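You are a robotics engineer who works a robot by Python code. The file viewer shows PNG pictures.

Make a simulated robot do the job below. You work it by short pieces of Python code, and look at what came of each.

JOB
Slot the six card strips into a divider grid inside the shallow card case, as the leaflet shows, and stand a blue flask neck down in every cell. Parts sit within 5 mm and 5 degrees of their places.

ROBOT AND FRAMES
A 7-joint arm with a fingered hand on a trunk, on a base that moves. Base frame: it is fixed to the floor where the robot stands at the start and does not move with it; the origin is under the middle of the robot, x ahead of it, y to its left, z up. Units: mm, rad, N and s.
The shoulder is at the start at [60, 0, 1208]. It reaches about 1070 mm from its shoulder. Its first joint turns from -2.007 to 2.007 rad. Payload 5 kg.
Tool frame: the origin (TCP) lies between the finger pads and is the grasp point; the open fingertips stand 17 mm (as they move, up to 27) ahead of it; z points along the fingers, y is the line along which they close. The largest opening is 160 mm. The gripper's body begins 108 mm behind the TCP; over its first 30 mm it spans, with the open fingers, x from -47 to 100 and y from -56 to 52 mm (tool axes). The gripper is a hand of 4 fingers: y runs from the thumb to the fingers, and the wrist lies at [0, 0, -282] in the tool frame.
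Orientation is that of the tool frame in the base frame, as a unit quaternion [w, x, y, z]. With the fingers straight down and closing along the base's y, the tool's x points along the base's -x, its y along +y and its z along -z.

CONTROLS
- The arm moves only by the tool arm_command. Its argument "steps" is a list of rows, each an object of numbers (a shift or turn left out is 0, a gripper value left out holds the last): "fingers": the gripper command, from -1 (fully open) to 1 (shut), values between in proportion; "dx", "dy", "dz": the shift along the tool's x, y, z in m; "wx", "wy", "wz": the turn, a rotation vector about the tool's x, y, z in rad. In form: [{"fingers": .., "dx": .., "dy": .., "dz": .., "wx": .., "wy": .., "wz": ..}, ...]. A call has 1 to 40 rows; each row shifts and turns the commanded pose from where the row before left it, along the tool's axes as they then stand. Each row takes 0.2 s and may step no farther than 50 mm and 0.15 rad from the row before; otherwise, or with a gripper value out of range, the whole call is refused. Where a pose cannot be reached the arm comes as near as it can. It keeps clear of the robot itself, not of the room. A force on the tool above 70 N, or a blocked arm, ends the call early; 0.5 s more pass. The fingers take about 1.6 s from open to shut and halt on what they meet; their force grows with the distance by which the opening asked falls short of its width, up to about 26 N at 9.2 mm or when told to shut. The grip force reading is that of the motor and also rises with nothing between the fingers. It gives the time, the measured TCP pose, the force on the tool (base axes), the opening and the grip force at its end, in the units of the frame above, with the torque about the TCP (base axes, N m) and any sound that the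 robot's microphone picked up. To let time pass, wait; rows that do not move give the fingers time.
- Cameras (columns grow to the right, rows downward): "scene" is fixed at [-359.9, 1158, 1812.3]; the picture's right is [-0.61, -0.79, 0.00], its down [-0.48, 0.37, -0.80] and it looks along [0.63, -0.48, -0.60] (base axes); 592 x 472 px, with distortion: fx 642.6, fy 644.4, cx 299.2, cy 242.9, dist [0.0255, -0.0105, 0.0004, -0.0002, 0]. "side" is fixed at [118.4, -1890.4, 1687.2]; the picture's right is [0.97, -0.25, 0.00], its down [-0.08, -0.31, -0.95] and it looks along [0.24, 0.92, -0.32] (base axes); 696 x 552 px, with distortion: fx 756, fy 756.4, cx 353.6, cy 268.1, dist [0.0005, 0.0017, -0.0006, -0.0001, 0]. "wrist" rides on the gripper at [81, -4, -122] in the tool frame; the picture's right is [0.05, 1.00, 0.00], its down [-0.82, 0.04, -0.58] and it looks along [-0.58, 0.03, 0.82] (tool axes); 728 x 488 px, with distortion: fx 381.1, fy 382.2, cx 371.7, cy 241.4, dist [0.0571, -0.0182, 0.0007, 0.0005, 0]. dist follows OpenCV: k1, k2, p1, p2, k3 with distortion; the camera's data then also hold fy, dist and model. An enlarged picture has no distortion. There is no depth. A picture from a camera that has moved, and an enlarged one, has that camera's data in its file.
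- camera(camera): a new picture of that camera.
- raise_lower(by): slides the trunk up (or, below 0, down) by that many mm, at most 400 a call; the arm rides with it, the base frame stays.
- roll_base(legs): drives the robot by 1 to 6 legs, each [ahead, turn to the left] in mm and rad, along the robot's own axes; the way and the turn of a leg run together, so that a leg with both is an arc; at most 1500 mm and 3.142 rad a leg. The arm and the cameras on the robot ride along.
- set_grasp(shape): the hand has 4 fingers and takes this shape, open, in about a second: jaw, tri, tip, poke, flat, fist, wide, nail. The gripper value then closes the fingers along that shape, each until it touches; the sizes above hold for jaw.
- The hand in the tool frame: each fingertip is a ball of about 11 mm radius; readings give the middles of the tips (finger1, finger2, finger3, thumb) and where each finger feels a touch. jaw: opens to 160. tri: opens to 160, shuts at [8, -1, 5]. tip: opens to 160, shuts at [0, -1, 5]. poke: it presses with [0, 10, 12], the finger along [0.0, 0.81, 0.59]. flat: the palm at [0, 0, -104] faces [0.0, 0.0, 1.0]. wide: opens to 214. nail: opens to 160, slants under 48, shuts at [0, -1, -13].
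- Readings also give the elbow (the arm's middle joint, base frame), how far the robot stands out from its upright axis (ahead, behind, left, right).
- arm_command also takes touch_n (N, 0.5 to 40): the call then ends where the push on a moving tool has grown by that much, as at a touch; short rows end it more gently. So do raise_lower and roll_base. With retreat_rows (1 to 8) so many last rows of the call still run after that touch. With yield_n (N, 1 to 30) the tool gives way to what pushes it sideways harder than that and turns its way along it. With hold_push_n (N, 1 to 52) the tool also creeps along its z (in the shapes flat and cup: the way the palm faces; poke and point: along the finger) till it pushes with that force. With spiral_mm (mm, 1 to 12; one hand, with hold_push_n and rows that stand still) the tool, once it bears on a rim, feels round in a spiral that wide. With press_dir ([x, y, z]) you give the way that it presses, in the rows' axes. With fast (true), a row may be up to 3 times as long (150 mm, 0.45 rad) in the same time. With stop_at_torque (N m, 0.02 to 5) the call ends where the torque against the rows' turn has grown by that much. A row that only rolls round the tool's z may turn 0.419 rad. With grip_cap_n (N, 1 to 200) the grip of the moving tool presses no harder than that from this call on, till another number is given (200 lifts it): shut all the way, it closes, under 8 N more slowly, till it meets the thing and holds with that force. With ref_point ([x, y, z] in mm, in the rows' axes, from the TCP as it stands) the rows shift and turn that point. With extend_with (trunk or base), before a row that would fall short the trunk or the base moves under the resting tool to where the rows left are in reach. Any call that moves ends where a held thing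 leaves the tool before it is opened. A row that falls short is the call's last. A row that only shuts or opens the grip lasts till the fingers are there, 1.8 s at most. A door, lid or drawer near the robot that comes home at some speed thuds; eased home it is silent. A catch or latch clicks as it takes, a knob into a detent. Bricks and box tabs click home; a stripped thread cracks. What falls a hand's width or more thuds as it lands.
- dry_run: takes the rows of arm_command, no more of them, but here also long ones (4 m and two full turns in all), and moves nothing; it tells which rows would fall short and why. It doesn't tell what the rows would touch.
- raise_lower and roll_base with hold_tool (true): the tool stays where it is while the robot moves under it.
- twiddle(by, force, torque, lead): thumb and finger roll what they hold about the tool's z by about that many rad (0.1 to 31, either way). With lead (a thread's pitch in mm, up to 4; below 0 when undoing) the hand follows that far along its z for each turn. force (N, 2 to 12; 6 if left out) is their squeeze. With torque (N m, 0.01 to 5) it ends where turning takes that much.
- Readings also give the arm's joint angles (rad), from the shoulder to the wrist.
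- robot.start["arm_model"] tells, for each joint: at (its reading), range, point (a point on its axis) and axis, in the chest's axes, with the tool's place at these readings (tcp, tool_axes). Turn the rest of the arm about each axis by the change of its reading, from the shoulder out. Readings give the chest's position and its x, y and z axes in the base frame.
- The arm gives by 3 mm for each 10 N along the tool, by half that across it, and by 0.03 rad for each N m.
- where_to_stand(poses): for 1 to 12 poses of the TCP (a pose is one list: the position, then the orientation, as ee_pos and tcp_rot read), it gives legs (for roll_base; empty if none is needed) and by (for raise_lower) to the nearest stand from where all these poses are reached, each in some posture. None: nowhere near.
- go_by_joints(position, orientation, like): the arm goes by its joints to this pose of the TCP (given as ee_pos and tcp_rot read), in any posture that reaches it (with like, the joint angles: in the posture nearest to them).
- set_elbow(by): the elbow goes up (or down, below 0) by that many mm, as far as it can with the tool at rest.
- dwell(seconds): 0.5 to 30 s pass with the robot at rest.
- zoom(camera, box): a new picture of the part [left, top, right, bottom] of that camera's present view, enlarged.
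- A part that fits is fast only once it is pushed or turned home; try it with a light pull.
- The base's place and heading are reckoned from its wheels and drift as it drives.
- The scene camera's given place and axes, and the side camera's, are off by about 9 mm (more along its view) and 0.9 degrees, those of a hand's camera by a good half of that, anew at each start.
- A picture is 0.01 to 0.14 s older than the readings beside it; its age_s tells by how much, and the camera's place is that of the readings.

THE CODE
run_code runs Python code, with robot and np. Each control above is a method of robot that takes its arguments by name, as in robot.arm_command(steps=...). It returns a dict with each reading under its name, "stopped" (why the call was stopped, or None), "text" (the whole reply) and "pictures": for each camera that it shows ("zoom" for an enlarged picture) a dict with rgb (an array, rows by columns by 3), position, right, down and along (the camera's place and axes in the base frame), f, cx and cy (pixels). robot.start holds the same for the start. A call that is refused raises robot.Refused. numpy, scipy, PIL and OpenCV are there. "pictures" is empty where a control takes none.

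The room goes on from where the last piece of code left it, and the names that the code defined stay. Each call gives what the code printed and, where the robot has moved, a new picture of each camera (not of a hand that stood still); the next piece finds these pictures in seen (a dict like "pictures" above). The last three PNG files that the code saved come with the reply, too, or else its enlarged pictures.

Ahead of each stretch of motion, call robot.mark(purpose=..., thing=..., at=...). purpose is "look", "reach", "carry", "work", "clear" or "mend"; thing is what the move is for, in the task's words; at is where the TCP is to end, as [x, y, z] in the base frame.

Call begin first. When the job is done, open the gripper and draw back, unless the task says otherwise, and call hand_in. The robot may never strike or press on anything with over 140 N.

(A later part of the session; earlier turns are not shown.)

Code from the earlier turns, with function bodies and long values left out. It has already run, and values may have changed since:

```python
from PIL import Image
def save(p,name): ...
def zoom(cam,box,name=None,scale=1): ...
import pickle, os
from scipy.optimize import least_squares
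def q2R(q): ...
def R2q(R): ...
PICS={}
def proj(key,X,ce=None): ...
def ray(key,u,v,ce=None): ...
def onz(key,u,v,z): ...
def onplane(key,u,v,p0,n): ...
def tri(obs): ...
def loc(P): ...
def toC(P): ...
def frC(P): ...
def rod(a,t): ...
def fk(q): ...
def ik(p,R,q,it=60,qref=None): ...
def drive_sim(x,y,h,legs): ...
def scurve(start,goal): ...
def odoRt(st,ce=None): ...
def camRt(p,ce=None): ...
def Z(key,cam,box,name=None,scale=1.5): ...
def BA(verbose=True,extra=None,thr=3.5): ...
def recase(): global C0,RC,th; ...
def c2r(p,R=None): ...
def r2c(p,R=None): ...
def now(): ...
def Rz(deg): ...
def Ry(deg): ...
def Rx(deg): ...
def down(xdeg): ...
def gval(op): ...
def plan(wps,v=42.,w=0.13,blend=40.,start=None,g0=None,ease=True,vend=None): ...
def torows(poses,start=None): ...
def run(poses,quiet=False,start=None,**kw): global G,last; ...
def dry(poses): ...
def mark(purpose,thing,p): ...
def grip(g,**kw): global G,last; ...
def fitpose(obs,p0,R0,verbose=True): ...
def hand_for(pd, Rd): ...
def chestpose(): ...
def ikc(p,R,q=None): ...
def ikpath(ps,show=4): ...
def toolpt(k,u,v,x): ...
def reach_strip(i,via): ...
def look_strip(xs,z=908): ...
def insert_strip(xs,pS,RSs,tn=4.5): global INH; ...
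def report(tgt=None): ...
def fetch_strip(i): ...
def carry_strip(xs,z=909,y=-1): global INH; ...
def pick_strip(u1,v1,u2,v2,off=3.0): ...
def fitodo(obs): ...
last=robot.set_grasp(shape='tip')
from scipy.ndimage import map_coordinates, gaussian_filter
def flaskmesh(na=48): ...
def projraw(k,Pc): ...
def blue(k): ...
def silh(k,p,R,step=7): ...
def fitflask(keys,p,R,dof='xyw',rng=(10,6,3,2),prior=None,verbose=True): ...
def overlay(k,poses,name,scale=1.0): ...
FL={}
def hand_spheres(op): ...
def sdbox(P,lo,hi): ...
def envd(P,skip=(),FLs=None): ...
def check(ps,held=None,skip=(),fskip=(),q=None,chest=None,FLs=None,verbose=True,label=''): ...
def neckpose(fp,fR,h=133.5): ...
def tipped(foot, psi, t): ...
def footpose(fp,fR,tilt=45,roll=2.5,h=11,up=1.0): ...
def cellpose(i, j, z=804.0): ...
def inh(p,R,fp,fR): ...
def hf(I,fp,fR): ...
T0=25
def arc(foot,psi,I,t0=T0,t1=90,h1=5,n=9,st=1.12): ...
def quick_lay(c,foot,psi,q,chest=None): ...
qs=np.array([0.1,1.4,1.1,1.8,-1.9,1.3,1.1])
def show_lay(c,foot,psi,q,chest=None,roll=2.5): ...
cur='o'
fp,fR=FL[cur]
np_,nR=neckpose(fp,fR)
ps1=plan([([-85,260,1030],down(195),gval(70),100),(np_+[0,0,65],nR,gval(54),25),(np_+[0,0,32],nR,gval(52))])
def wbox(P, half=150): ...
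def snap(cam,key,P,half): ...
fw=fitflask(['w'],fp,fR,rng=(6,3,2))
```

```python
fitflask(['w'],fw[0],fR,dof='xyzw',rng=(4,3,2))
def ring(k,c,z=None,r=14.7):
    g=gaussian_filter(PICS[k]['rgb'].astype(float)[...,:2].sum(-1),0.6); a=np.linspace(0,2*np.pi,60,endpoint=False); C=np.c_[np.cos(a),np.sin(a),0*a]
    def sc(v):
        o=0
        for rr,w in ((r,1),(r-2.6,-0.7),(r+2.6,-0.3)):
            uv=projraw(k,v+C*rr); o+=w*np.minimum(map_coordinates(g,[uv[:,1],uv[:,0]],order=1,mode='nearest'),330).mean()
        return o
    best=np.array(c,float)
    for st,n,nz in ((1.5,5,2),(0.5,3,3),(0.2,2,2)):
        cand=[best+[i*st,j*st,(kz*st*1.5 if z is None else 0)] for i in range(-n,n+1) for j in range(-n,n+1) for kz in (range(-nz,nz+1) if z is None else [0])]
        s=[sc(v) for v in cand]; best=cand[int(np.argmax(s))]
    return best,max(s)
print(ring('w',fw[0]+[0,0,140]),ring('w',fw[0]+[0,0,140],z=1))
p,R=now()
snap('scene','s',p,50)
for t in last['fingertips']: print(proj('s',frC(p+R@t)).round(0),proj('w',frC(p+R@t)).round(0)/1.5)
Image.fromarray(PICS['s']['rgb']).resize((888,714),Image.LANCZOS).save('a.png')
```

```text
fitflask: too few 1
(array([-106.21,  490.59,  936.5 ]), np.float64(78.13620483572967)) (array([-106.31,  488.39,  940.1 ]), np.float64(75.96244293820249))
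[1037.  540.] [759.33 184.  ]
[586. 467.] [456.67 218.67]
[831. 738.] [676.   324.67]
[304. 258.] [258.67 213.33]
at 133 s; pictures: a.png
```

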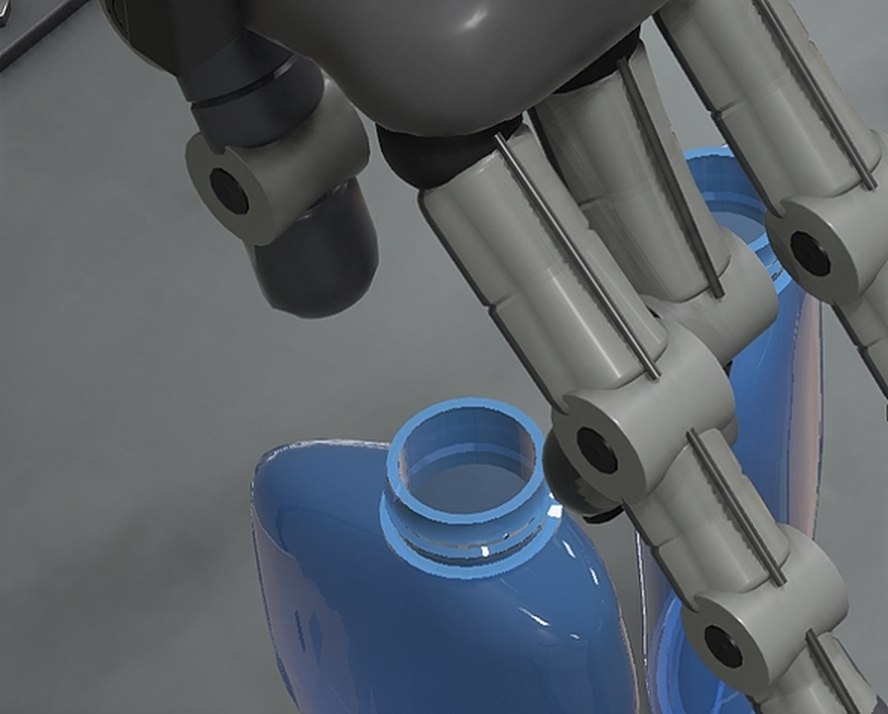

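```python
fp=FL[cur][0]+[2.9,3.0,0]; fR=FL[cur][1]@Rz(2); np_,nR=neckpose(fp,fR)
run(plan([(np_+[0,0,15],nR,gval(48),6),(np_,nR,gval(44))],v=14),touch_n=3)
grip(1,grip_cap_n=5); print(last['fingertips'])
snap('wrist','w',fp,0); print(ring('w',fp+[0,0,140],z=1),now()[0])
Z('wz','wrist',[230,110,490,290],'a.png',1.3)
snap('scene','s',fp+[0,0,100],55); Image.fromarray(PICS['s']['rgb']).save('b.png')
```

```text
pos [-107.7  485.5  939.4] op 44.3 grip 0.0 F [ 0.6 -0.   0.1] err [-0.9 -0.6  0.8] rot [-0.2  0.  -0.1] q [-0.42  1.42  1.05  1.43 -1.68  1.28 -1.73]
pos [-107.7  485.5  939.5] op 29.2 grip 4.4 F [-0.1  0.2  0.3] q [-0.42  1.42  1.05  1.43 -1.68  1.28 -1.73] touch: [None, [0.9, 13.9, 5.7], None, [-0.1, -18.1, 3.7]]
[[29.6, 114.0, -4.3], [-0.3, 22.6, 6.7], [-30.7, 113.6, -4.3], [0.2, -27.8, 3.4]]
(array([-104.19,  490.29,  940.1 ]), np.float64(76.29887081644291)) [-107.71  485.47  939.5 ]
at 136 s; pictures: scene, wrist, side, a.png, b.png
```

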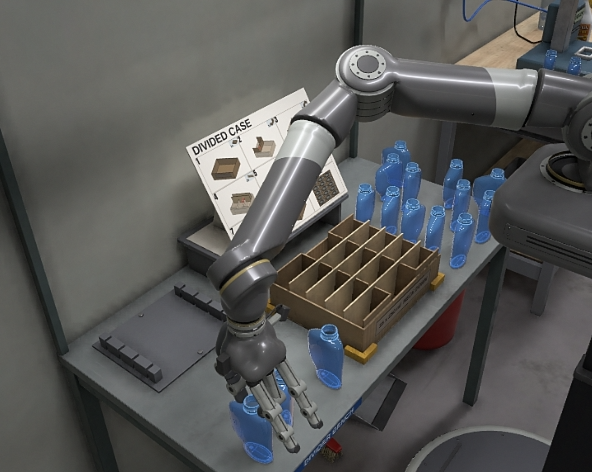

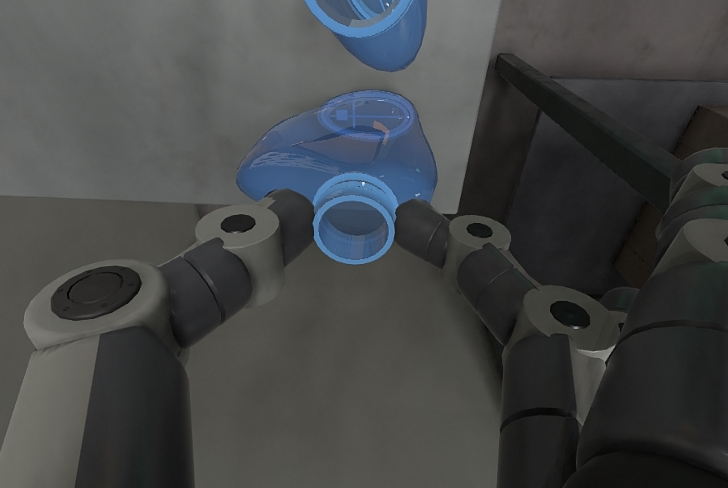

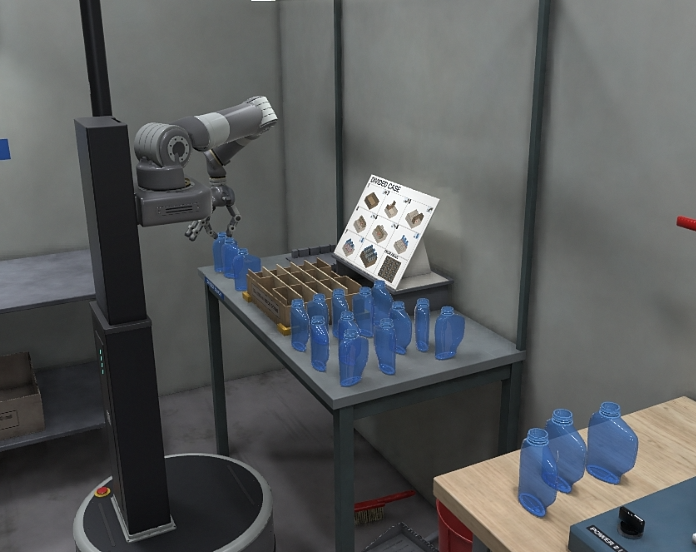

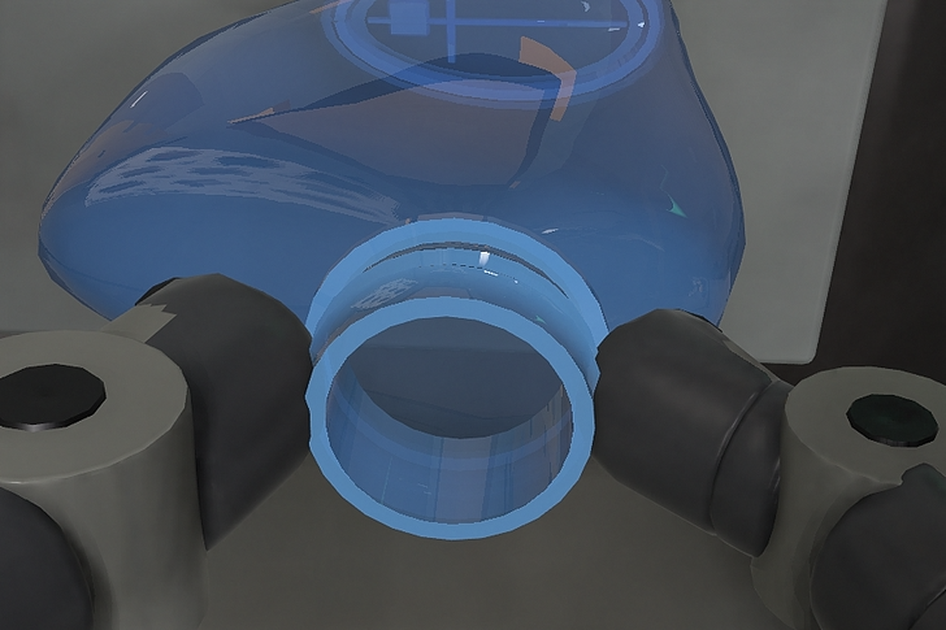

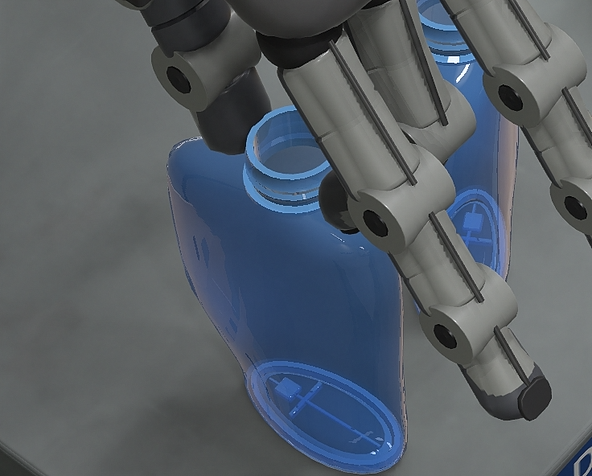

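```python
def ringfit(k,c,rout=None,rin=None,zfix=False,verbose=False):
    """fit the inner edge (dark inside -> bright ring) of the neck's top ring"""
    g=gaussian_filter(PICS[k]['rgb'].astype(float)[...,1],0.7); a=np.linspace(0,2*np.pi,72,endpoint=False); C=np.c_[np.cos(a),np.sin(a),0*a]
    c=np.array(c,float); r=13.0 if rin is None else rin
    for rg in (2.0,1.2,0.8):
        ts=np.linspace(-rg,rg,21); uv=projraw(k,c+C[:,None,:]*(r+ts)[None,:,None]); pr=map_coordinates(g,[uv[...,1],uv[...,0]],order=1,mode='nearest')
        d=np.gradient(pr,axis=1); j=d.argmax(1); ok=(j>0)&(j<20)&(d.max(1)>0.3*np.median(d.max(1))); tg=uv[np.arange(72),j][ok]; Ck=C[ok]
        nr=uv[ok,-1]-uv[ok,0]; nr/=np.linalg.norm(nr,axis=1)[:,None]
        def f(x): return ((projraw(k,c+[x[0],x[1],0 if zfix else x[2]]+Ck*(r+(x[2] if zfix and rin is None else 0)))-tg)*nr).sum(1)
        s=least_squares(f,np.zeros(3),loss='cauchy',f_scale=0.5); c=c+[s.x[0],s.x[1],0 if zfix else s.x[2]]
        if zfix and rin is None: r+=s.x[2]
    return c,r,round(float(np.median(np.abs(s.fun))),2),int(ok.sum())
for k,cc in [('f3','o'),('f3','n'),('f3','m'),('z6','h'),('z6','i'),('k2','g'),('u1','o'),('k1','m')]:
    c0=ring(k,FL[cc][0]+[0,0,140],z=1,r=14.2)[0]; print(k,cc,ringfit(k,c0,zfix=True))
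p,R=now()
for k in ('w','wz'):
    c0=ring(k,fp+[2,3,140],z=1,r=14.2)[0]; c=ringfit(k,c0,rin=13.0); print(k,c,(c[0]-p)@R)
```

```text
f3 o (array([-109.34,  483.69,  940.1 ]), np.float64(13.416745248616659), 0.13, 68)
f3 n (array([-104.92,  402.57,  940.1 ]), np.float64(13.357574938514574), 0.17, 69)
f3 m (array([-105.85,  257.67,  940.1 ]), np.float64(13.393841323534673), 0.14, 69)
z6 h (array([-134.28, -271.18,  940.1 ]), np.float64(13.22406627638024), 0.25, 63)
z6 i (array([-137.42, -409.47,  940.1 ]), np.float64(13.159497393753659), 0.3, 61)
k2 g (array([ -65.32, -261.01,  940.1 ]), np.float64(13.36090624004599), 0.23, 69)
u1 o (array([-109.43,  483.72,  940.1 ]), np.float64(13.42091744201366), 0.19, 71)
k1 m (array([-106.07,  257.68,  940.1 ]), np.float64(13.419597751961431), 0.13, 70)
w (array([-103.9 ,  487.58,  943.2 ]), 13.0, 0.23, 72) [-2.15 -3.78 -3.7 ]
wz (array([-104.  ,  487.52,  943.55]), 13.0, 0.54, 72) [-2.08 -3.69 -4.06]
at 136 s; pictures: none, as the robot has not moved
```

```python
PC=np.array([0,-2.0,5.0])
p,R=now(); fR=np.c_[-R[:,1],-R[:,0],-R[:,2]]; fp=p+R@PC-fR@[0,0,133.5]; I=inh(p,R,fp,fR); print(fp,np.linalg.det(fR))
foot=(10,352);psi=94
f0=tipped(foot,psi,T0); h0=hf(I,f0[0]+[0,0,3],f0[1])
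ps2=plan([(p+[8,0,22],R,1,15),(np.array([-5,465,965.]),down(190),1,50),(np.array([12,420,960.]),down(110),1,40),(h0[0]+[0,0,8],h0[1],1,10),h0+(1,)])
q,*_=check(ps2,held=I+(32,),skip=cur,label='carry')
mark('carry','blue flask',[2,490,826])
run(ps2)
def look_held(I,cams=('scene','wrist'),half=55,name='a.png',rng=(10,6,3,2)):
    p,R=now(); fp=p+R@I[0]; fR=R@I[1]; keys=[]
    for c in cams: snap(c,c[:2]+'_',fp+fR@[0,0,70],half); keys.append(c[:2]+'_')
    o=fitflask(keys,fp,fR,dof='all',rng=rng)
    if name:
        ims=[]
        for k in keys:
            overlay(k,[o[:2]],'tmp.png',1.0); ims.append(np.array(Image.open('tmp.png')))
        H=max(i.shape[0] for i in ims); Image.fromarray(np.concatenate([np.pad(i,((0,H-i.shape[0]),(0,0),(0,0))) for i in ims],1)).save(name); os.remove('tmp.png')
    return o
o=look_held(I)
```

```text
[-105.77  485.06  801.  ] 1.0000000000000004
carry n 28 ikerr 0.000 margin 0.93 j4 q [-0.57  1.48  0.84  0.96 -1.69  1.78  0.77] [(3.0, 'flask', 'table', 27)]
pos [  9.7 395.  933.2] op 29.1 grip 5.1 F [ 1.3  0.7 -0.6] err [ 0.7  0.3 -2.1] rot [0.1 0.1 0.1] q [-0.56  1.49  0.85  0.97 -1.71  1.78  0.77] touch: [None, [0.9, 14.4, 6.1], None, [0.0, -18.2, 4.8]]
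flask [ 13.  342.8 808.2] moved [1.4 6.1 0.6] [2.1 0.6 4.6] {'n': {'sc_': 44, 'wr_': 36}, 'med': 0.39, 'grow': -1.73}
at 142 s; pictures: scene, wrist, side, a.png
```

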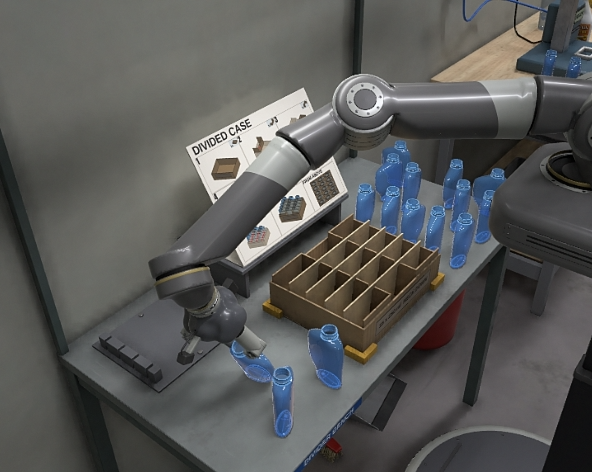

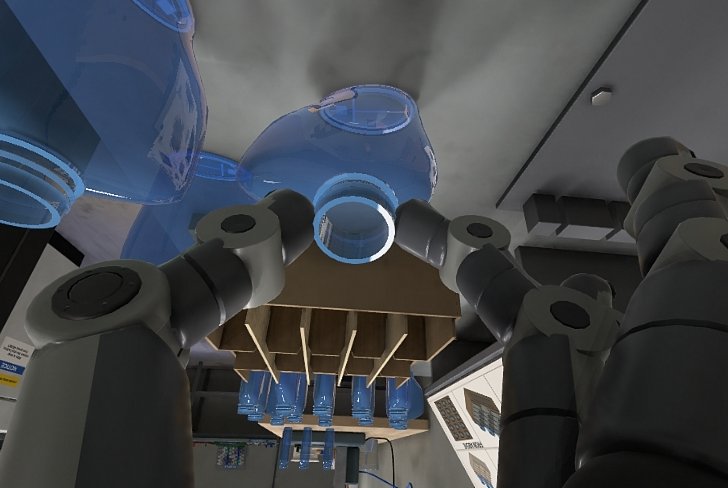

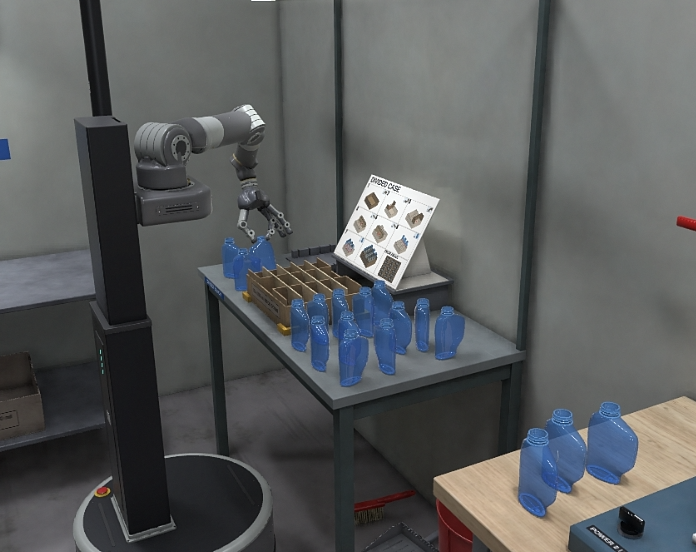

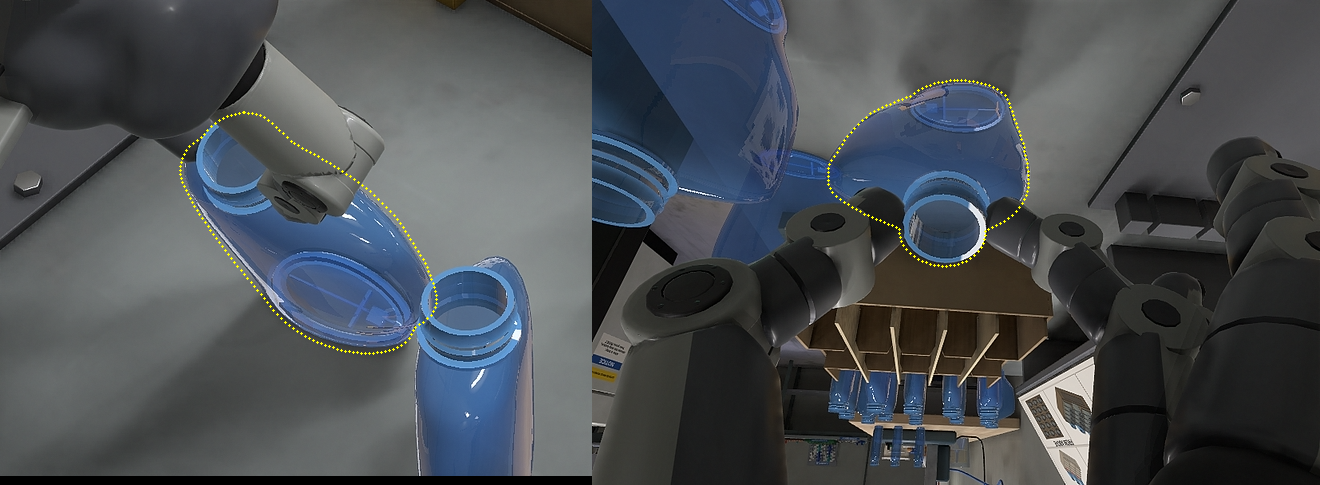

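```python
ps3,dr=arc(foot,psi,I,n=12); check([(a,b,gval(32)) for a,b,g in ps3],skip=cur)
run(ps3,touch_n=7); print(last['moment'])
lp,lR=tipped(foot,psi,90); lp=lp+dr
p,R=now(); o=look_held(inh(p,R,lp,lR))
```

```text
n 12 ikerr 0.000 margin 0.69 j4 q [-0.6   1.73  1.02  0.74 -1.68  1.39  0.86] [(8.9, 'hand', 'table', 11)]
pos [  1.3 496.4 827.5] op 28.8 grip 4.7 F [ 0.1 -0.2  0.7] err [-0.6  0.6  1.8] rot [ 0.2 -0.2  0. ] q [-0.59  1.74  1.05  0.75 -1.71  1.4   0.87] touch: [None, [0.1, 14.4, 6.2], None, [0.1, -16.4, 4.0]]
[0.02, 0.03, -0.03]
flask [ 14.7 361.4 816.5] moved [ 5.4 -0.6 -4.2] [ 0.2 13.1  2.7] {'n': {'sc_': 88, 'wr_': 59}, 'med': 0.4, 'grow': 0.02}
at 149 s; pictures: scene, wrist, side, a.png
```

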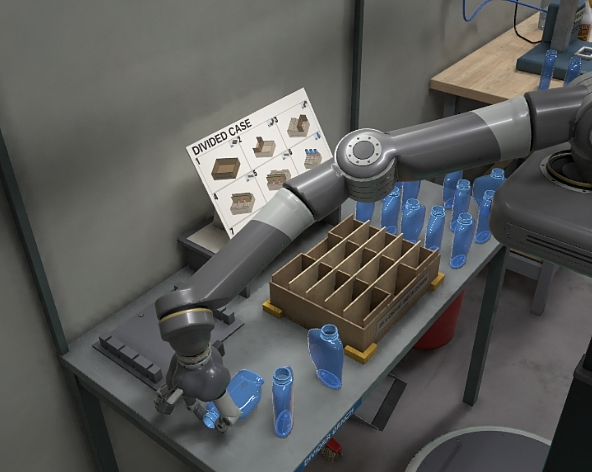

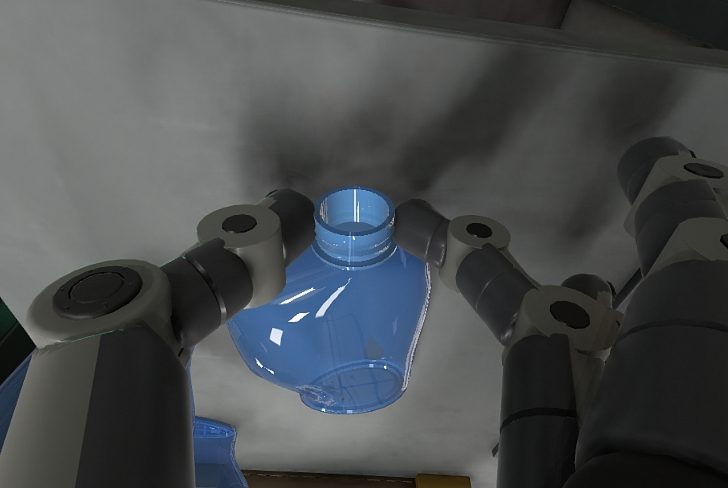

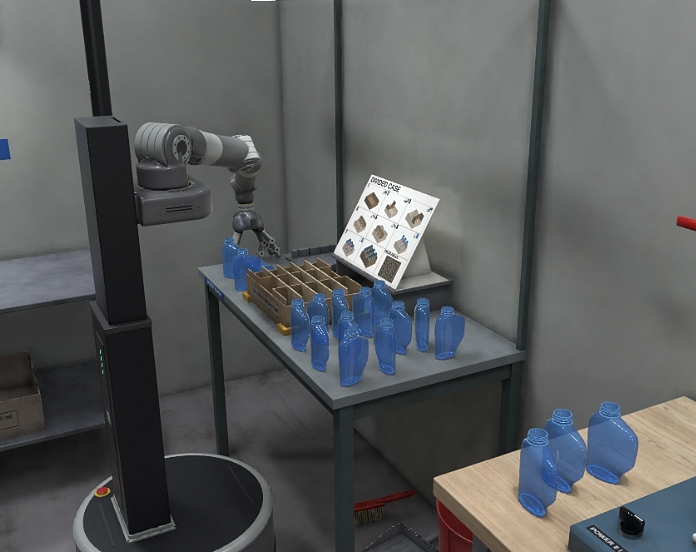

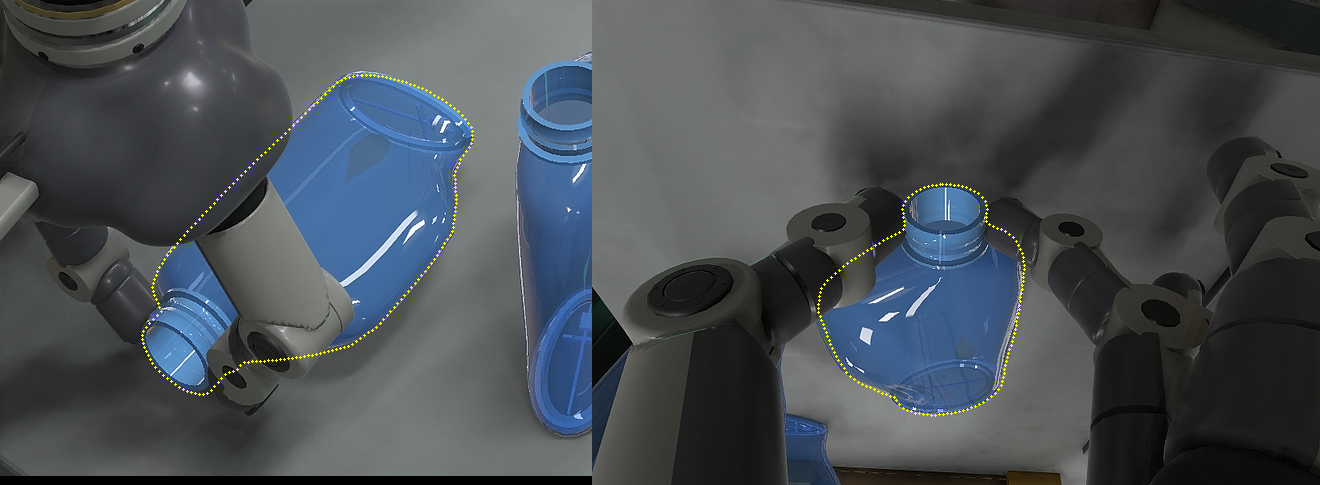

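```python
def lying(p,R):
    a=R[:,2].copy(); psi_=np.degrees(np.arctan2(a[1],a[0])); return np.array([p[0],p[1],819.5]),Rz(psi_+90)@Rx(90)
lp,lR=lying(*o[:2]); gp,gR=footpose(lp,lR,roll=3.5)
p,R=now()
ps4=plan([(p+[0,0,45],None,gval(56),25),(gp+[0,0,52],gR,gval(92),12),(gp+[0,0,40],gR,gval(92))],g0=gval(48))
FL2=dict(FL); FL2[cur]=(lp,lR); check(ps4+[(gp,gR,gval(90))],FLs=FL2)
mark('reach','blue flask',gp)
grip(gval(48))
run(ps4)
p,R=now(); o=look_held(inh(p,R,lp,lR)); print(o[1].round(3))
```

```text
n 11 ikerr 0.000 margin 0.75 j2 q [ 0.43  1.96  1.11  1.59 -1.67  0.49  0.74] [(1.3, 'hand', 'rack', 10), (5.0, 'hand', 'table', 10), (6.9, 'hand', 'o', 10), (9.6, 'hand', 'n', 5)]
pos [  1.3 496.6 827.5] op 47.8 grip 0.1 F [ 0.3 -0.2  0.7] q [-0.59  1.74  1.05  0.75 -1.71  1.39  0.87]
pos [ 16.1 366.8 864.3] op 90.5 grip 0.1 F [-0.3 -0.8  0.2] err [ 0.5 -2.1  0.1] rot [ 0.   0.2 -0. ] q [ 0.44  1.88  1.13  1.68 -1.7   0.52  0.83]
flask [  5.2 360.4 817.5] moved [-9.5 -1.  -2. ] [ 1.8 -8.2 -4.1] {'n': {'sc_': 127, 'wr_': 97}, 'med': 0.49, 'grow': -0.16}
[[-0.99 -0.14 -0.04]
 [-0.04 -0.03  1.  ]
 [-0.14  0.99  0.02]]
at 153 s; pictures: scene, wrist, side, a.png
```

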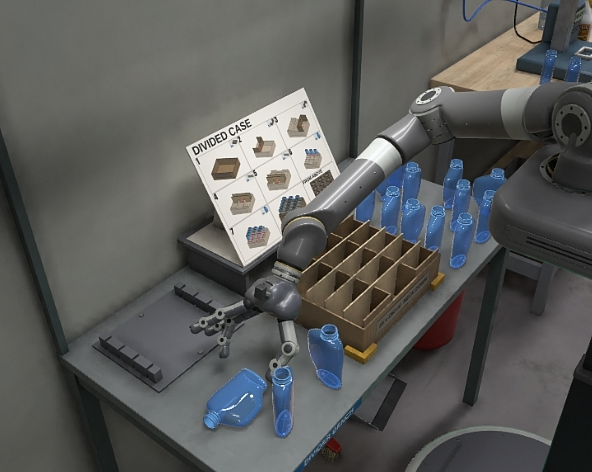

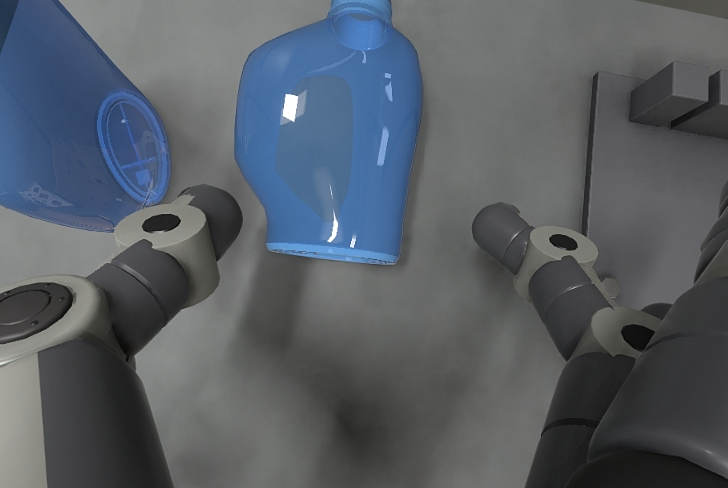

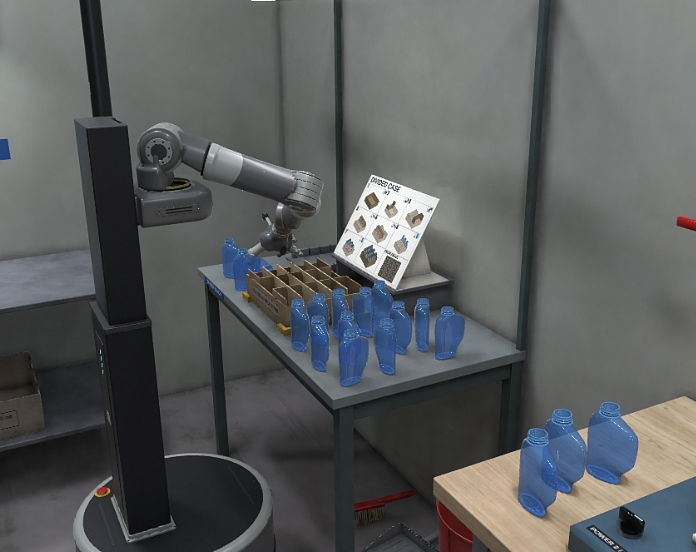

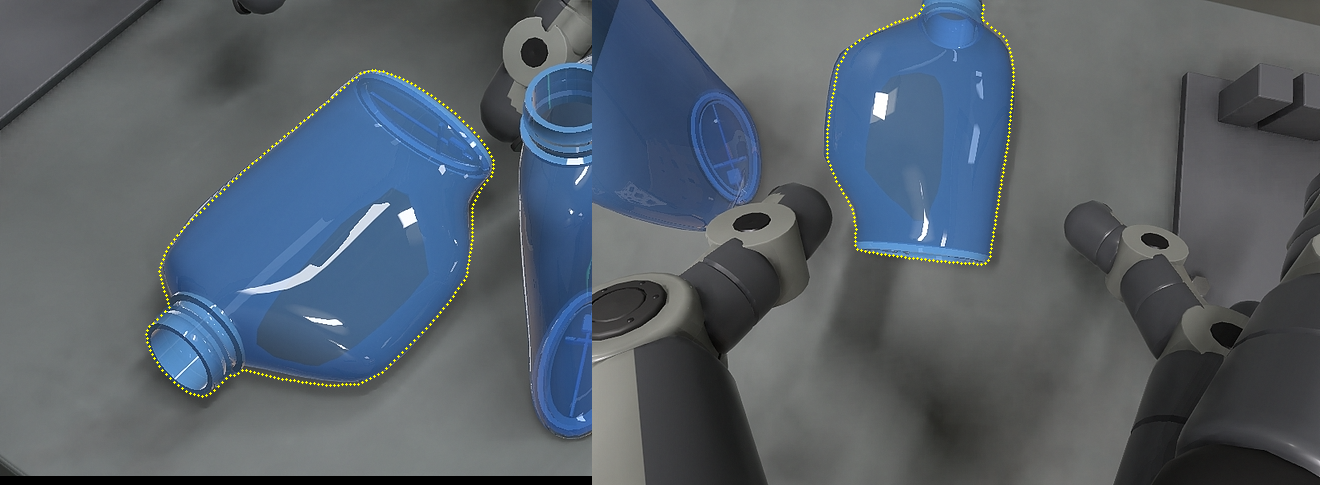

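```python
lp,lR=o[:2]
os_=fitflask(['sc_'],lp,lR,dof='xyw',rng=(3,2)); ow=fitflask(['wr_'],lp,lR,dof='xyw',rng=(3,2))
fitflask(['sc_'],lp,lR,dof='all',rng=(3,2)); fitflask(['wr_'],lp,lR,dof='all',rng=(3,2))
def footpose2(fp,fR,tilt=45,h=11,up=2.0,rmin=3.0,rmax=8.0):
    a=fR[:,2].copy(); a[2]=0; a/=np.linalg.norm(a); n=np.array([0,0,1.]); b=np.cross(n,a); s,c=np.sin(np.radians(tilt)),np.cos(np.radians(tilt))
    roll=float(np.clip(np.degrees(np.arcsin(-fR[2,0])),rmin,rmax))
    z=a*s-n*c; y=-b; R=np.c_[np.cross(y,z),y,z]
    Q=rod(a,np.radians(roll)); R=Q@R if (Q@y)[2]>0 else Q.T@R
    return fp+fR@[0,0,h]+[0,0,up]-R@PC,R
gp,gR=footpose2(ow[0],ow[1]); print(gp)
FL2=dict(FL); FL2[cur]=(ow[0],ow[1])
ps=plan([(gp+[0,0,22],gR,gval(88),8),(gp,gR,gval(86))],v=14,w=0.06); check(ps,FLs=FL2); check([(gp,gR,gval(68))],FLs=FL2)
print([(gp+gR@t).round(1) for t in [(0,43,6.5),(0,-46,3.6)]],[(ow[0]+ow[1]@t).round(1) for t in [(-45,0,11),(45,0,11)]])
```

```text
flask [  5.4 360.5 817.5] moved [0.1 0.2 0. ] [-0. -0. -0.] {'n': {'sc_': 126}, 'med': 0.43, 'grow': -0.13}
flask [  5.2 360.4 817.5] moved [-0.  0.  0.] [0.  0.  0.5] {'n': {'wr_': 97}, 'med': 0.49, 'grow': -0.05}
flask [ 11.9 356.7 802.4] moved [  6.7  -3.7 -15.1] [ 3.  12.5  1.6] {'n': {'sc_': 10}, 'med': 0.05, 'grow': -0.0}
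flask [  4.2 362.7 815.1] moved [-1.   2.3 -2.4] [-2.7  2.7 -0.1] {'n': {'wr_': 97}, 'med': 0.3, 'grow': 1.49}
[  6.33 367.9  823.52]
 n 6 ikerr 0.000 margin 0.76 j5 q [ 0.45  1.94  1.06  1.7  -2.1   0.41  1.2 ] [(1.8, 'hand', 'table', 5), (3.5, 'hand', 'm', 5), (5.0, 'hand', 'o', 5), (11.5, 'hand', 'n', 2)]
 n 1 ikerr 0.000 margin 0.76 j5 q [ 0.44  1.93  1.05  1.7  -2.1   0.4   1.22] [(-2.9, 'hand', 'o', 0), (3.0, 'hand', 'table', 0), (3.5, 'hand', 'm', 0), (14.4, 'hand', 'rack', 0)]
[array([ 49.3, 374.8, 825. ]), array([-38.9, 368.1, 814.6])] [array([ 49.1, 373.6, 824.2]), array([-39.8, 369.1, 811.3])]
at 153 s; pictures: none, as the robot has not moved
```

```python
gp,gR=footpose2(ow[0],ow[1],tilt=42,rmax=7); 
ps=plan([(gp+[0,0,22],gR,gval(88),8),(gp,gR,gval(86))],v=14,w=0.06); r_=check(ps,FLs=FL2,skip=('table',cur))
if r_[3]>5:
    run(ps,touch_n=3)
    if not last['stopped']:
        grip(1,grip_cap_n=10); print(last['fingertips'])
        p,R=now(); o=look_held(inh(p,R,ow[0],ow[1]),rng=(5,3,2))
```

```text
n 6 ikerr 0.000 margin 0.74 j5 q [ 0.41  1.9   1.06  1.7  -2.12  0.46  1.26] [(7.9, 'hand', 'm', 5), (11.0, 'hand', 'n', 2), (14.1, 'hand', 'rack', 5)]
pos [  6.7 369.2 825.2] op 85.9 grip 0.0 F [ 0.3 -0.2  1. ] err [0.3 1.1 1.5] rot [-0.2  0.4  0. ] q [ 0.41  1.91  1.07  1.7  -2.1   0.48  1.23] STOPPED: stopped in row 6: the force on the tool changed by as much as was asked; the commanded pose now lies on the ro touch: [None, None, None, [-7.9, -62.2, 17.5]]
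at 156 s; pictures: scene, wrist, side
```

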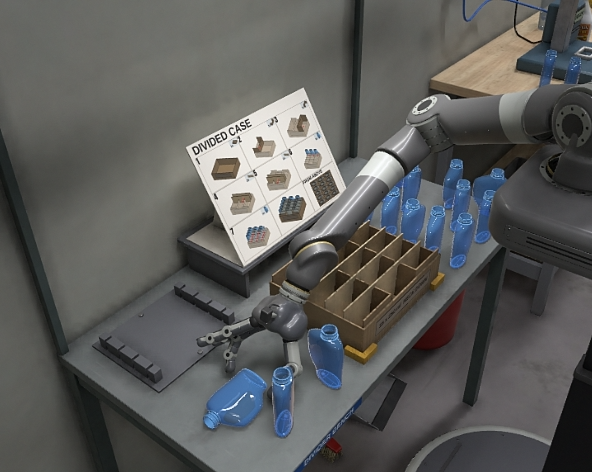

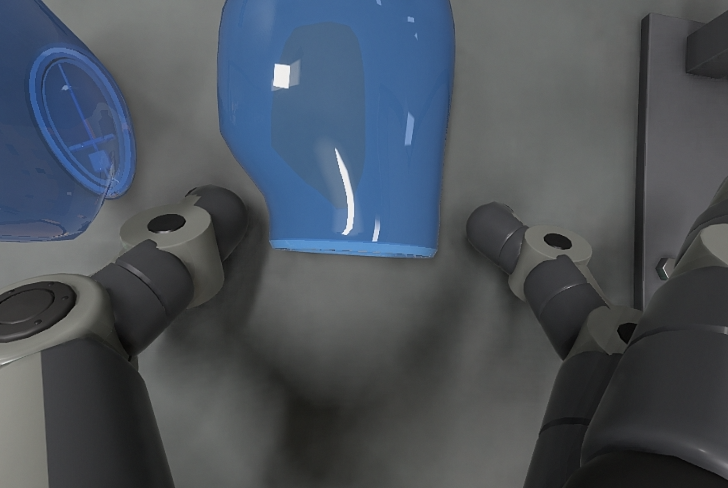

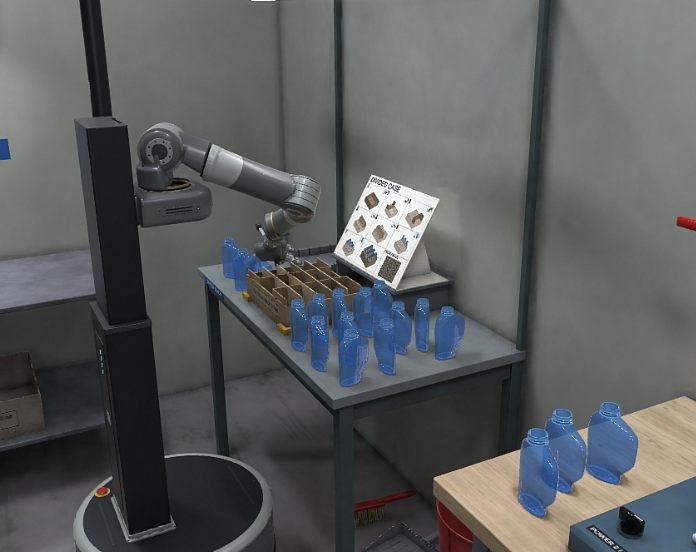

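```python
grip(1,grip_cap_n=8); print(last['fingertips'])
p,R=now(); o=look_held(inh(p,R,ow[0],ow[1]),rng=(5,3,2)); I2=inh(p,R,*o[:2]); print(I2[0],I2[1].round(2))
```

```text
pos [  6.7 369.3 825.2] op 62.6 grip 8.1 F [-0.3 -0.  -0.3] q [ 0.41  1.92  1.07  1.7  -2.1   0.48  1.23] touch: [None, [-2.0, 33.8, 8.4], None, [-0.4, -36.0, 8.9]]
[[30.6, 112.9, -5.5], [-0.1, 40.3, 5.6], [-30.6, 113.2, -6.3], [-0.1, -44.9, 4.3]]
flask [  3.5 360.8 818.5] moved [-1.7  0.5  1. ] [ 2.4 -1.4 -0.1] {'n': {'sc_': 115, 'wr_': 92}, 'med': 0.55, 'grow': -0.65}
[-10.34  -4.41  -0.93] [[-0.03  0.62  0.78]
 [-1.   -0.05  0.01]
 [ 0.05 -0.78  0.62]]
at 158 s; pictures: scene, wrist, side, a.png
```

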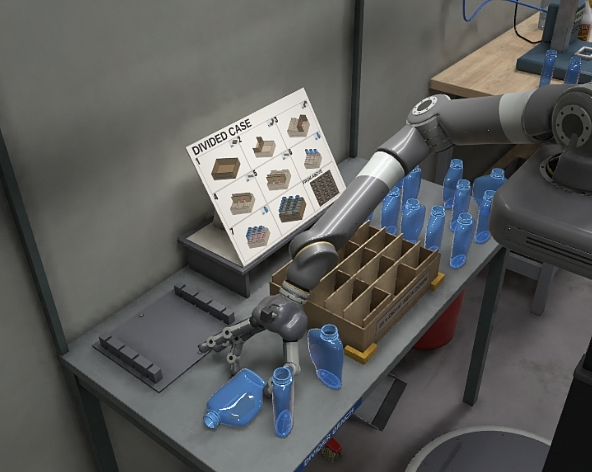

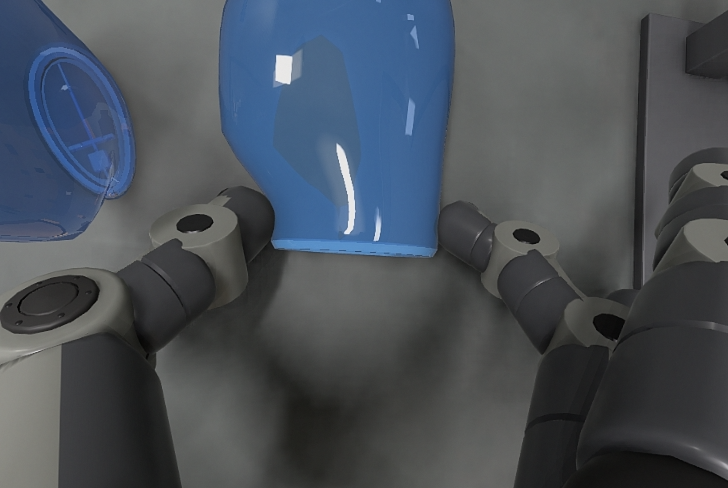

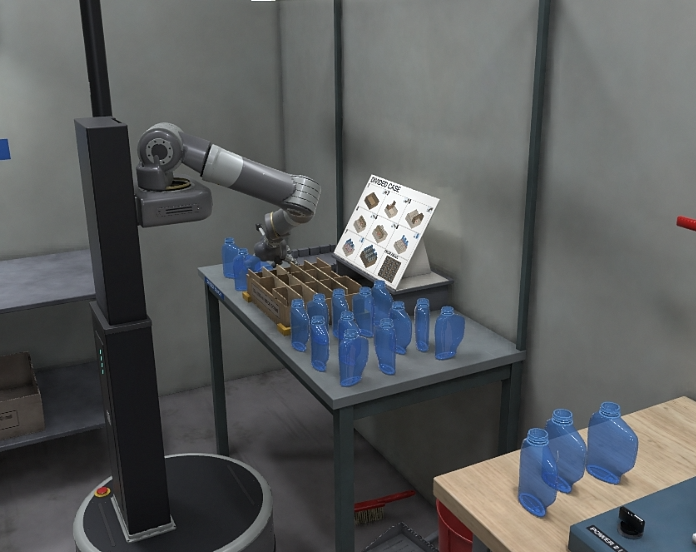

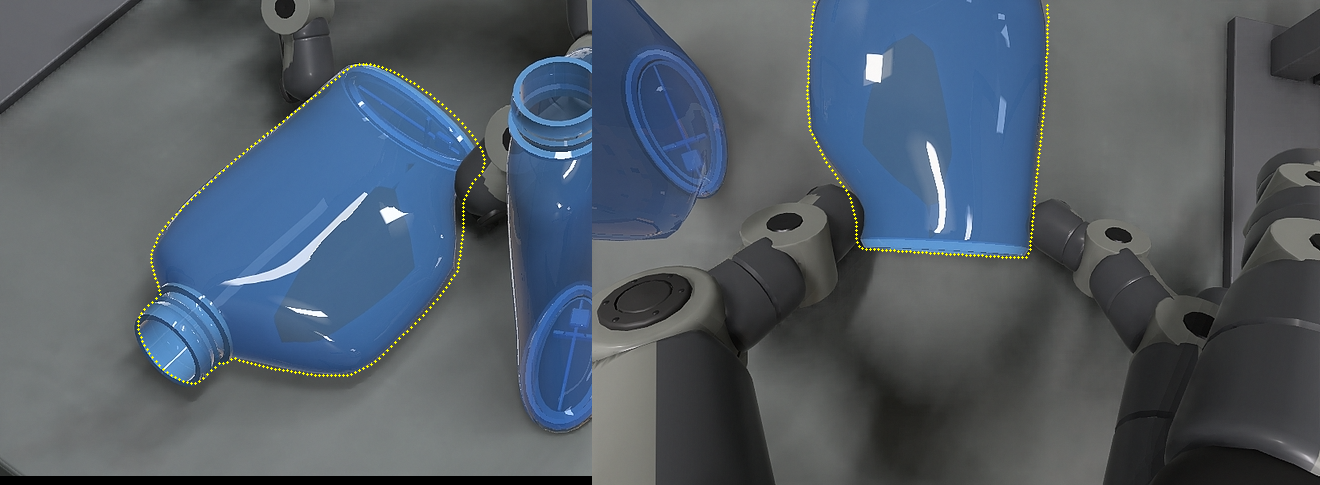

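```python
mark('carry','blue flask',[70,-99,937])
p,R=now(); hd=np.degrees(np.arctan2(-R[0,1],R[1,1]))+180; print(hd)
Rv=down(92)
ps=plan([(p+[2,0,25],None,1,15),(np.array([20,365,935.]),Rv,1)],v=28,w=0.1); check(ps,held=I2+(66,),skip=(cur,))
run(ps)
p,R=now(); o=look_held(I2,rng=(8,5,3,2)); I3=inh(p,R,*o[:2]); print(I3[0],I3[1].round(2))
```

```text
93.11133167831413
 n 11 ikerr 0.000 margin 0.76 j5 q [-0.08  1.46  1.11  1.5  -1.79  1.33  1.11] [(8.1, 'flask', 'table', 0), (13.2, 'hand', 'n', 0), (14.1, 'hand', 'm', 0), (14.1, 'hand', 'table', 0)]
pos [ 10.1 366.1 855.9] op 31.7 grip 0.0 F [-0.5  0.6 -0.5] err [ -9.9   1.1 -79.1] rot [39.5 -4.9  3.2] q [ 0.41  1.85  1.1   1.76 -2.15  0.58  1.3 ] STOPPED: stopped in row 4: the held thing left the tool; the commanded pose is now the measured one
flask [ 10.3 355.9 815.8] moved [  3.5  -1.5 -33.8] [12.2  3.4 -0.3] {'n': {'sc_': 19, 'wr_': 11}, 'med': 0.19, 'grow': -0.02}
[-33.14  -5.06  24.31] [[ 0.04  0.45  0.89]
 [-1.   -0.01  0.05]
 [ 0.03 -0.9   0.44]]
at 159 s; pictures: scene, wrist, side, a.png
```

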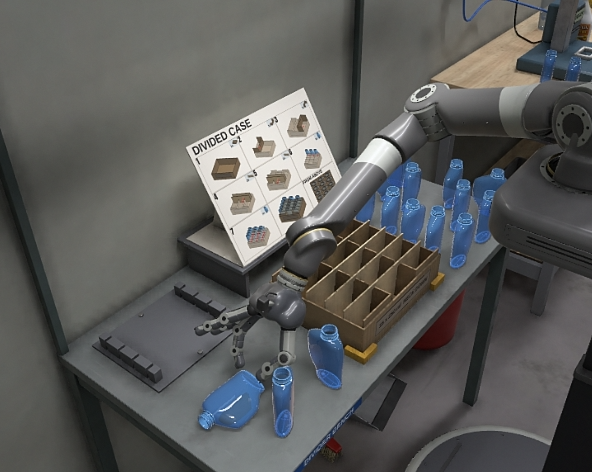

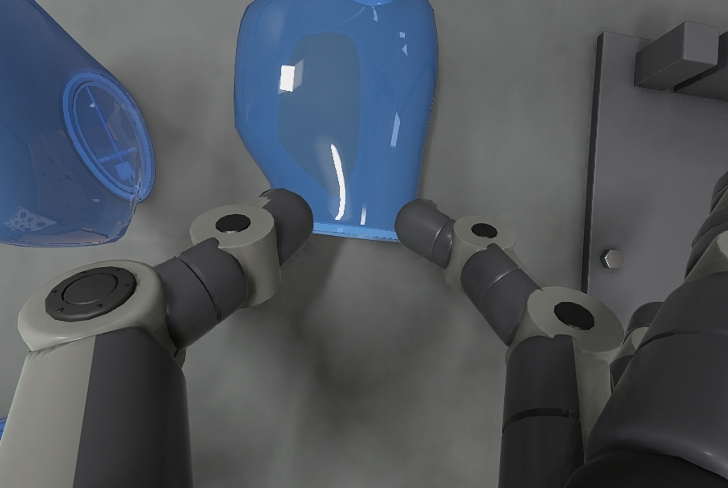

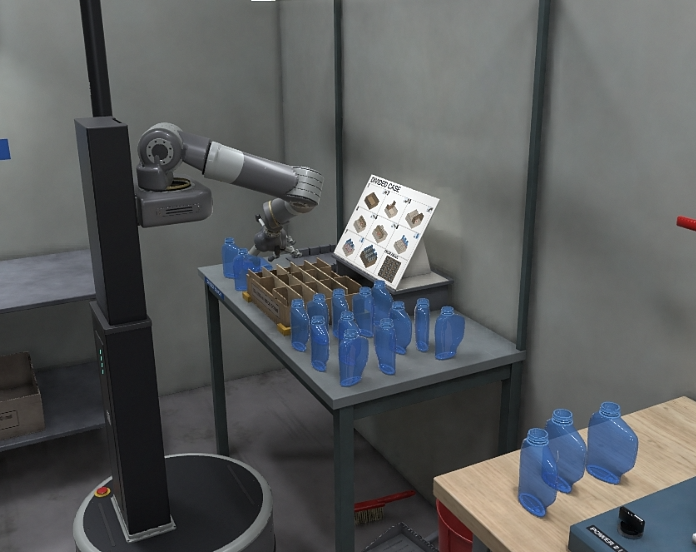

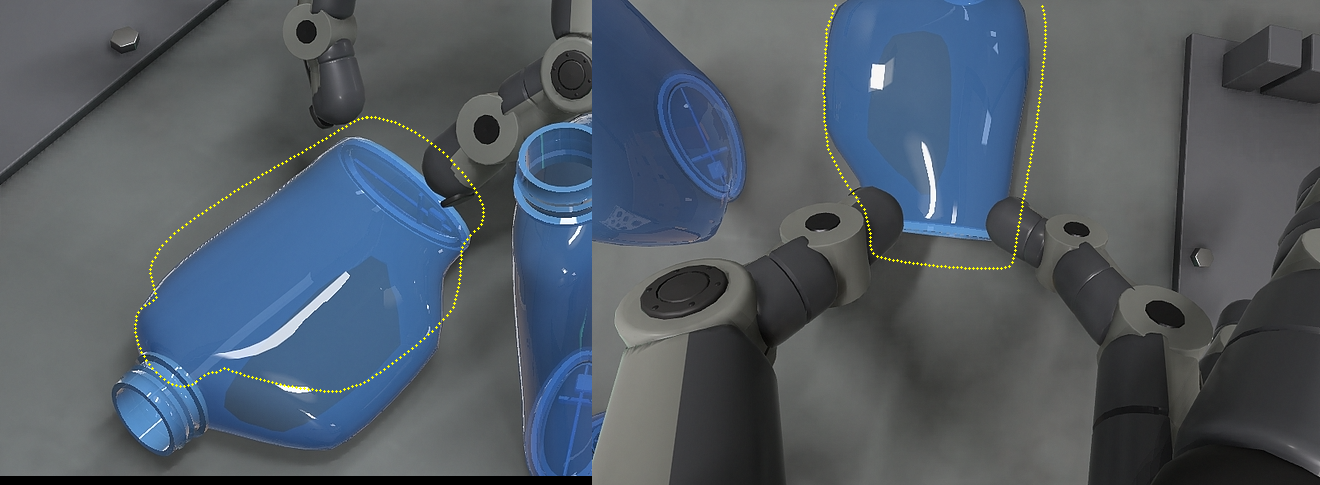

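```python
snap('scene','sc_',ow[0]+ow[1]@[0,0,70],55); snap('wrist','wr_',ow[0],0)
o=fitflask(['sc_','wr_'],ow[0],ow[1],dof='all',rng=(8,5,3,2)); lp,lR=o[:2]; print(lR.round(2))
nk=lp+lR@[0,0,133]; print(nk)
psi_=np.degrees(np.arctan2(lR[1,2],lR[0,2])); Rn=down(psi_); tp=nk-Rn@PC
p,R=now()
ps=plan([(p+[0,25,28],None,gval(44),20),(tp+[0,-10,50],Rn,gval(52),12),(tp+[0,0,30],Rn,gval(52))],g0=gval(36))
FL2=dict(FL); FL2[cur]=(lp,lR); check(ps+[(tp,Rn,gval(48))],FLs=FL2)
mark('mend','blue flask',tp)
run(ps)
p,R=now(); o=look_held(inh(p,R,lp,lR),rng=(5,3,2))
```

```text
flask [  4.9 368.1 819. ] moved [-0.4  7.7  1.5] [ 1.6 -1.1 -2.7] {'n': {'sc_': 117, 'wr_': 62}, 'med': 0.45, 'grow': -0.57}
[[-0.99 -0.16 -0.01]
 [ 0.   -0.05  1.  ]
 [-0.16  0.99  0.05]]
[  4.08 500.92 825.43]
 n 10 ikerr 0.000 margin 0.71 j5 q [-0.51  1.74  1.13  0.84 -1.78  1.33  0.98] [(3.2, 'hand', 'o', 9), (8.9, 'hand', 'n', 1), (13.6, 'hand', 'table', 9)]
pos [  4.9 503.7 856.8] op 50.3 grip 0.1 F [-1.  -0.3 -0.2] err [-1.1  2.8 -3.6] rot [-0.1  0.1 -0.1] q [-0.48  1.69  1.14  0.91 -1.78  1.36  1.  ]
flask [  5.6 367.5 817.9] moved [ 0.8 -0.6 -1.1] [-0.7 -0.2 -0.2] {'n': {'sc_': 111, 'wr_': 75}, 'med': 0.52, 'grow': -0.54}
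at 162 s; pictures: scene, wrist, side, a.png
```

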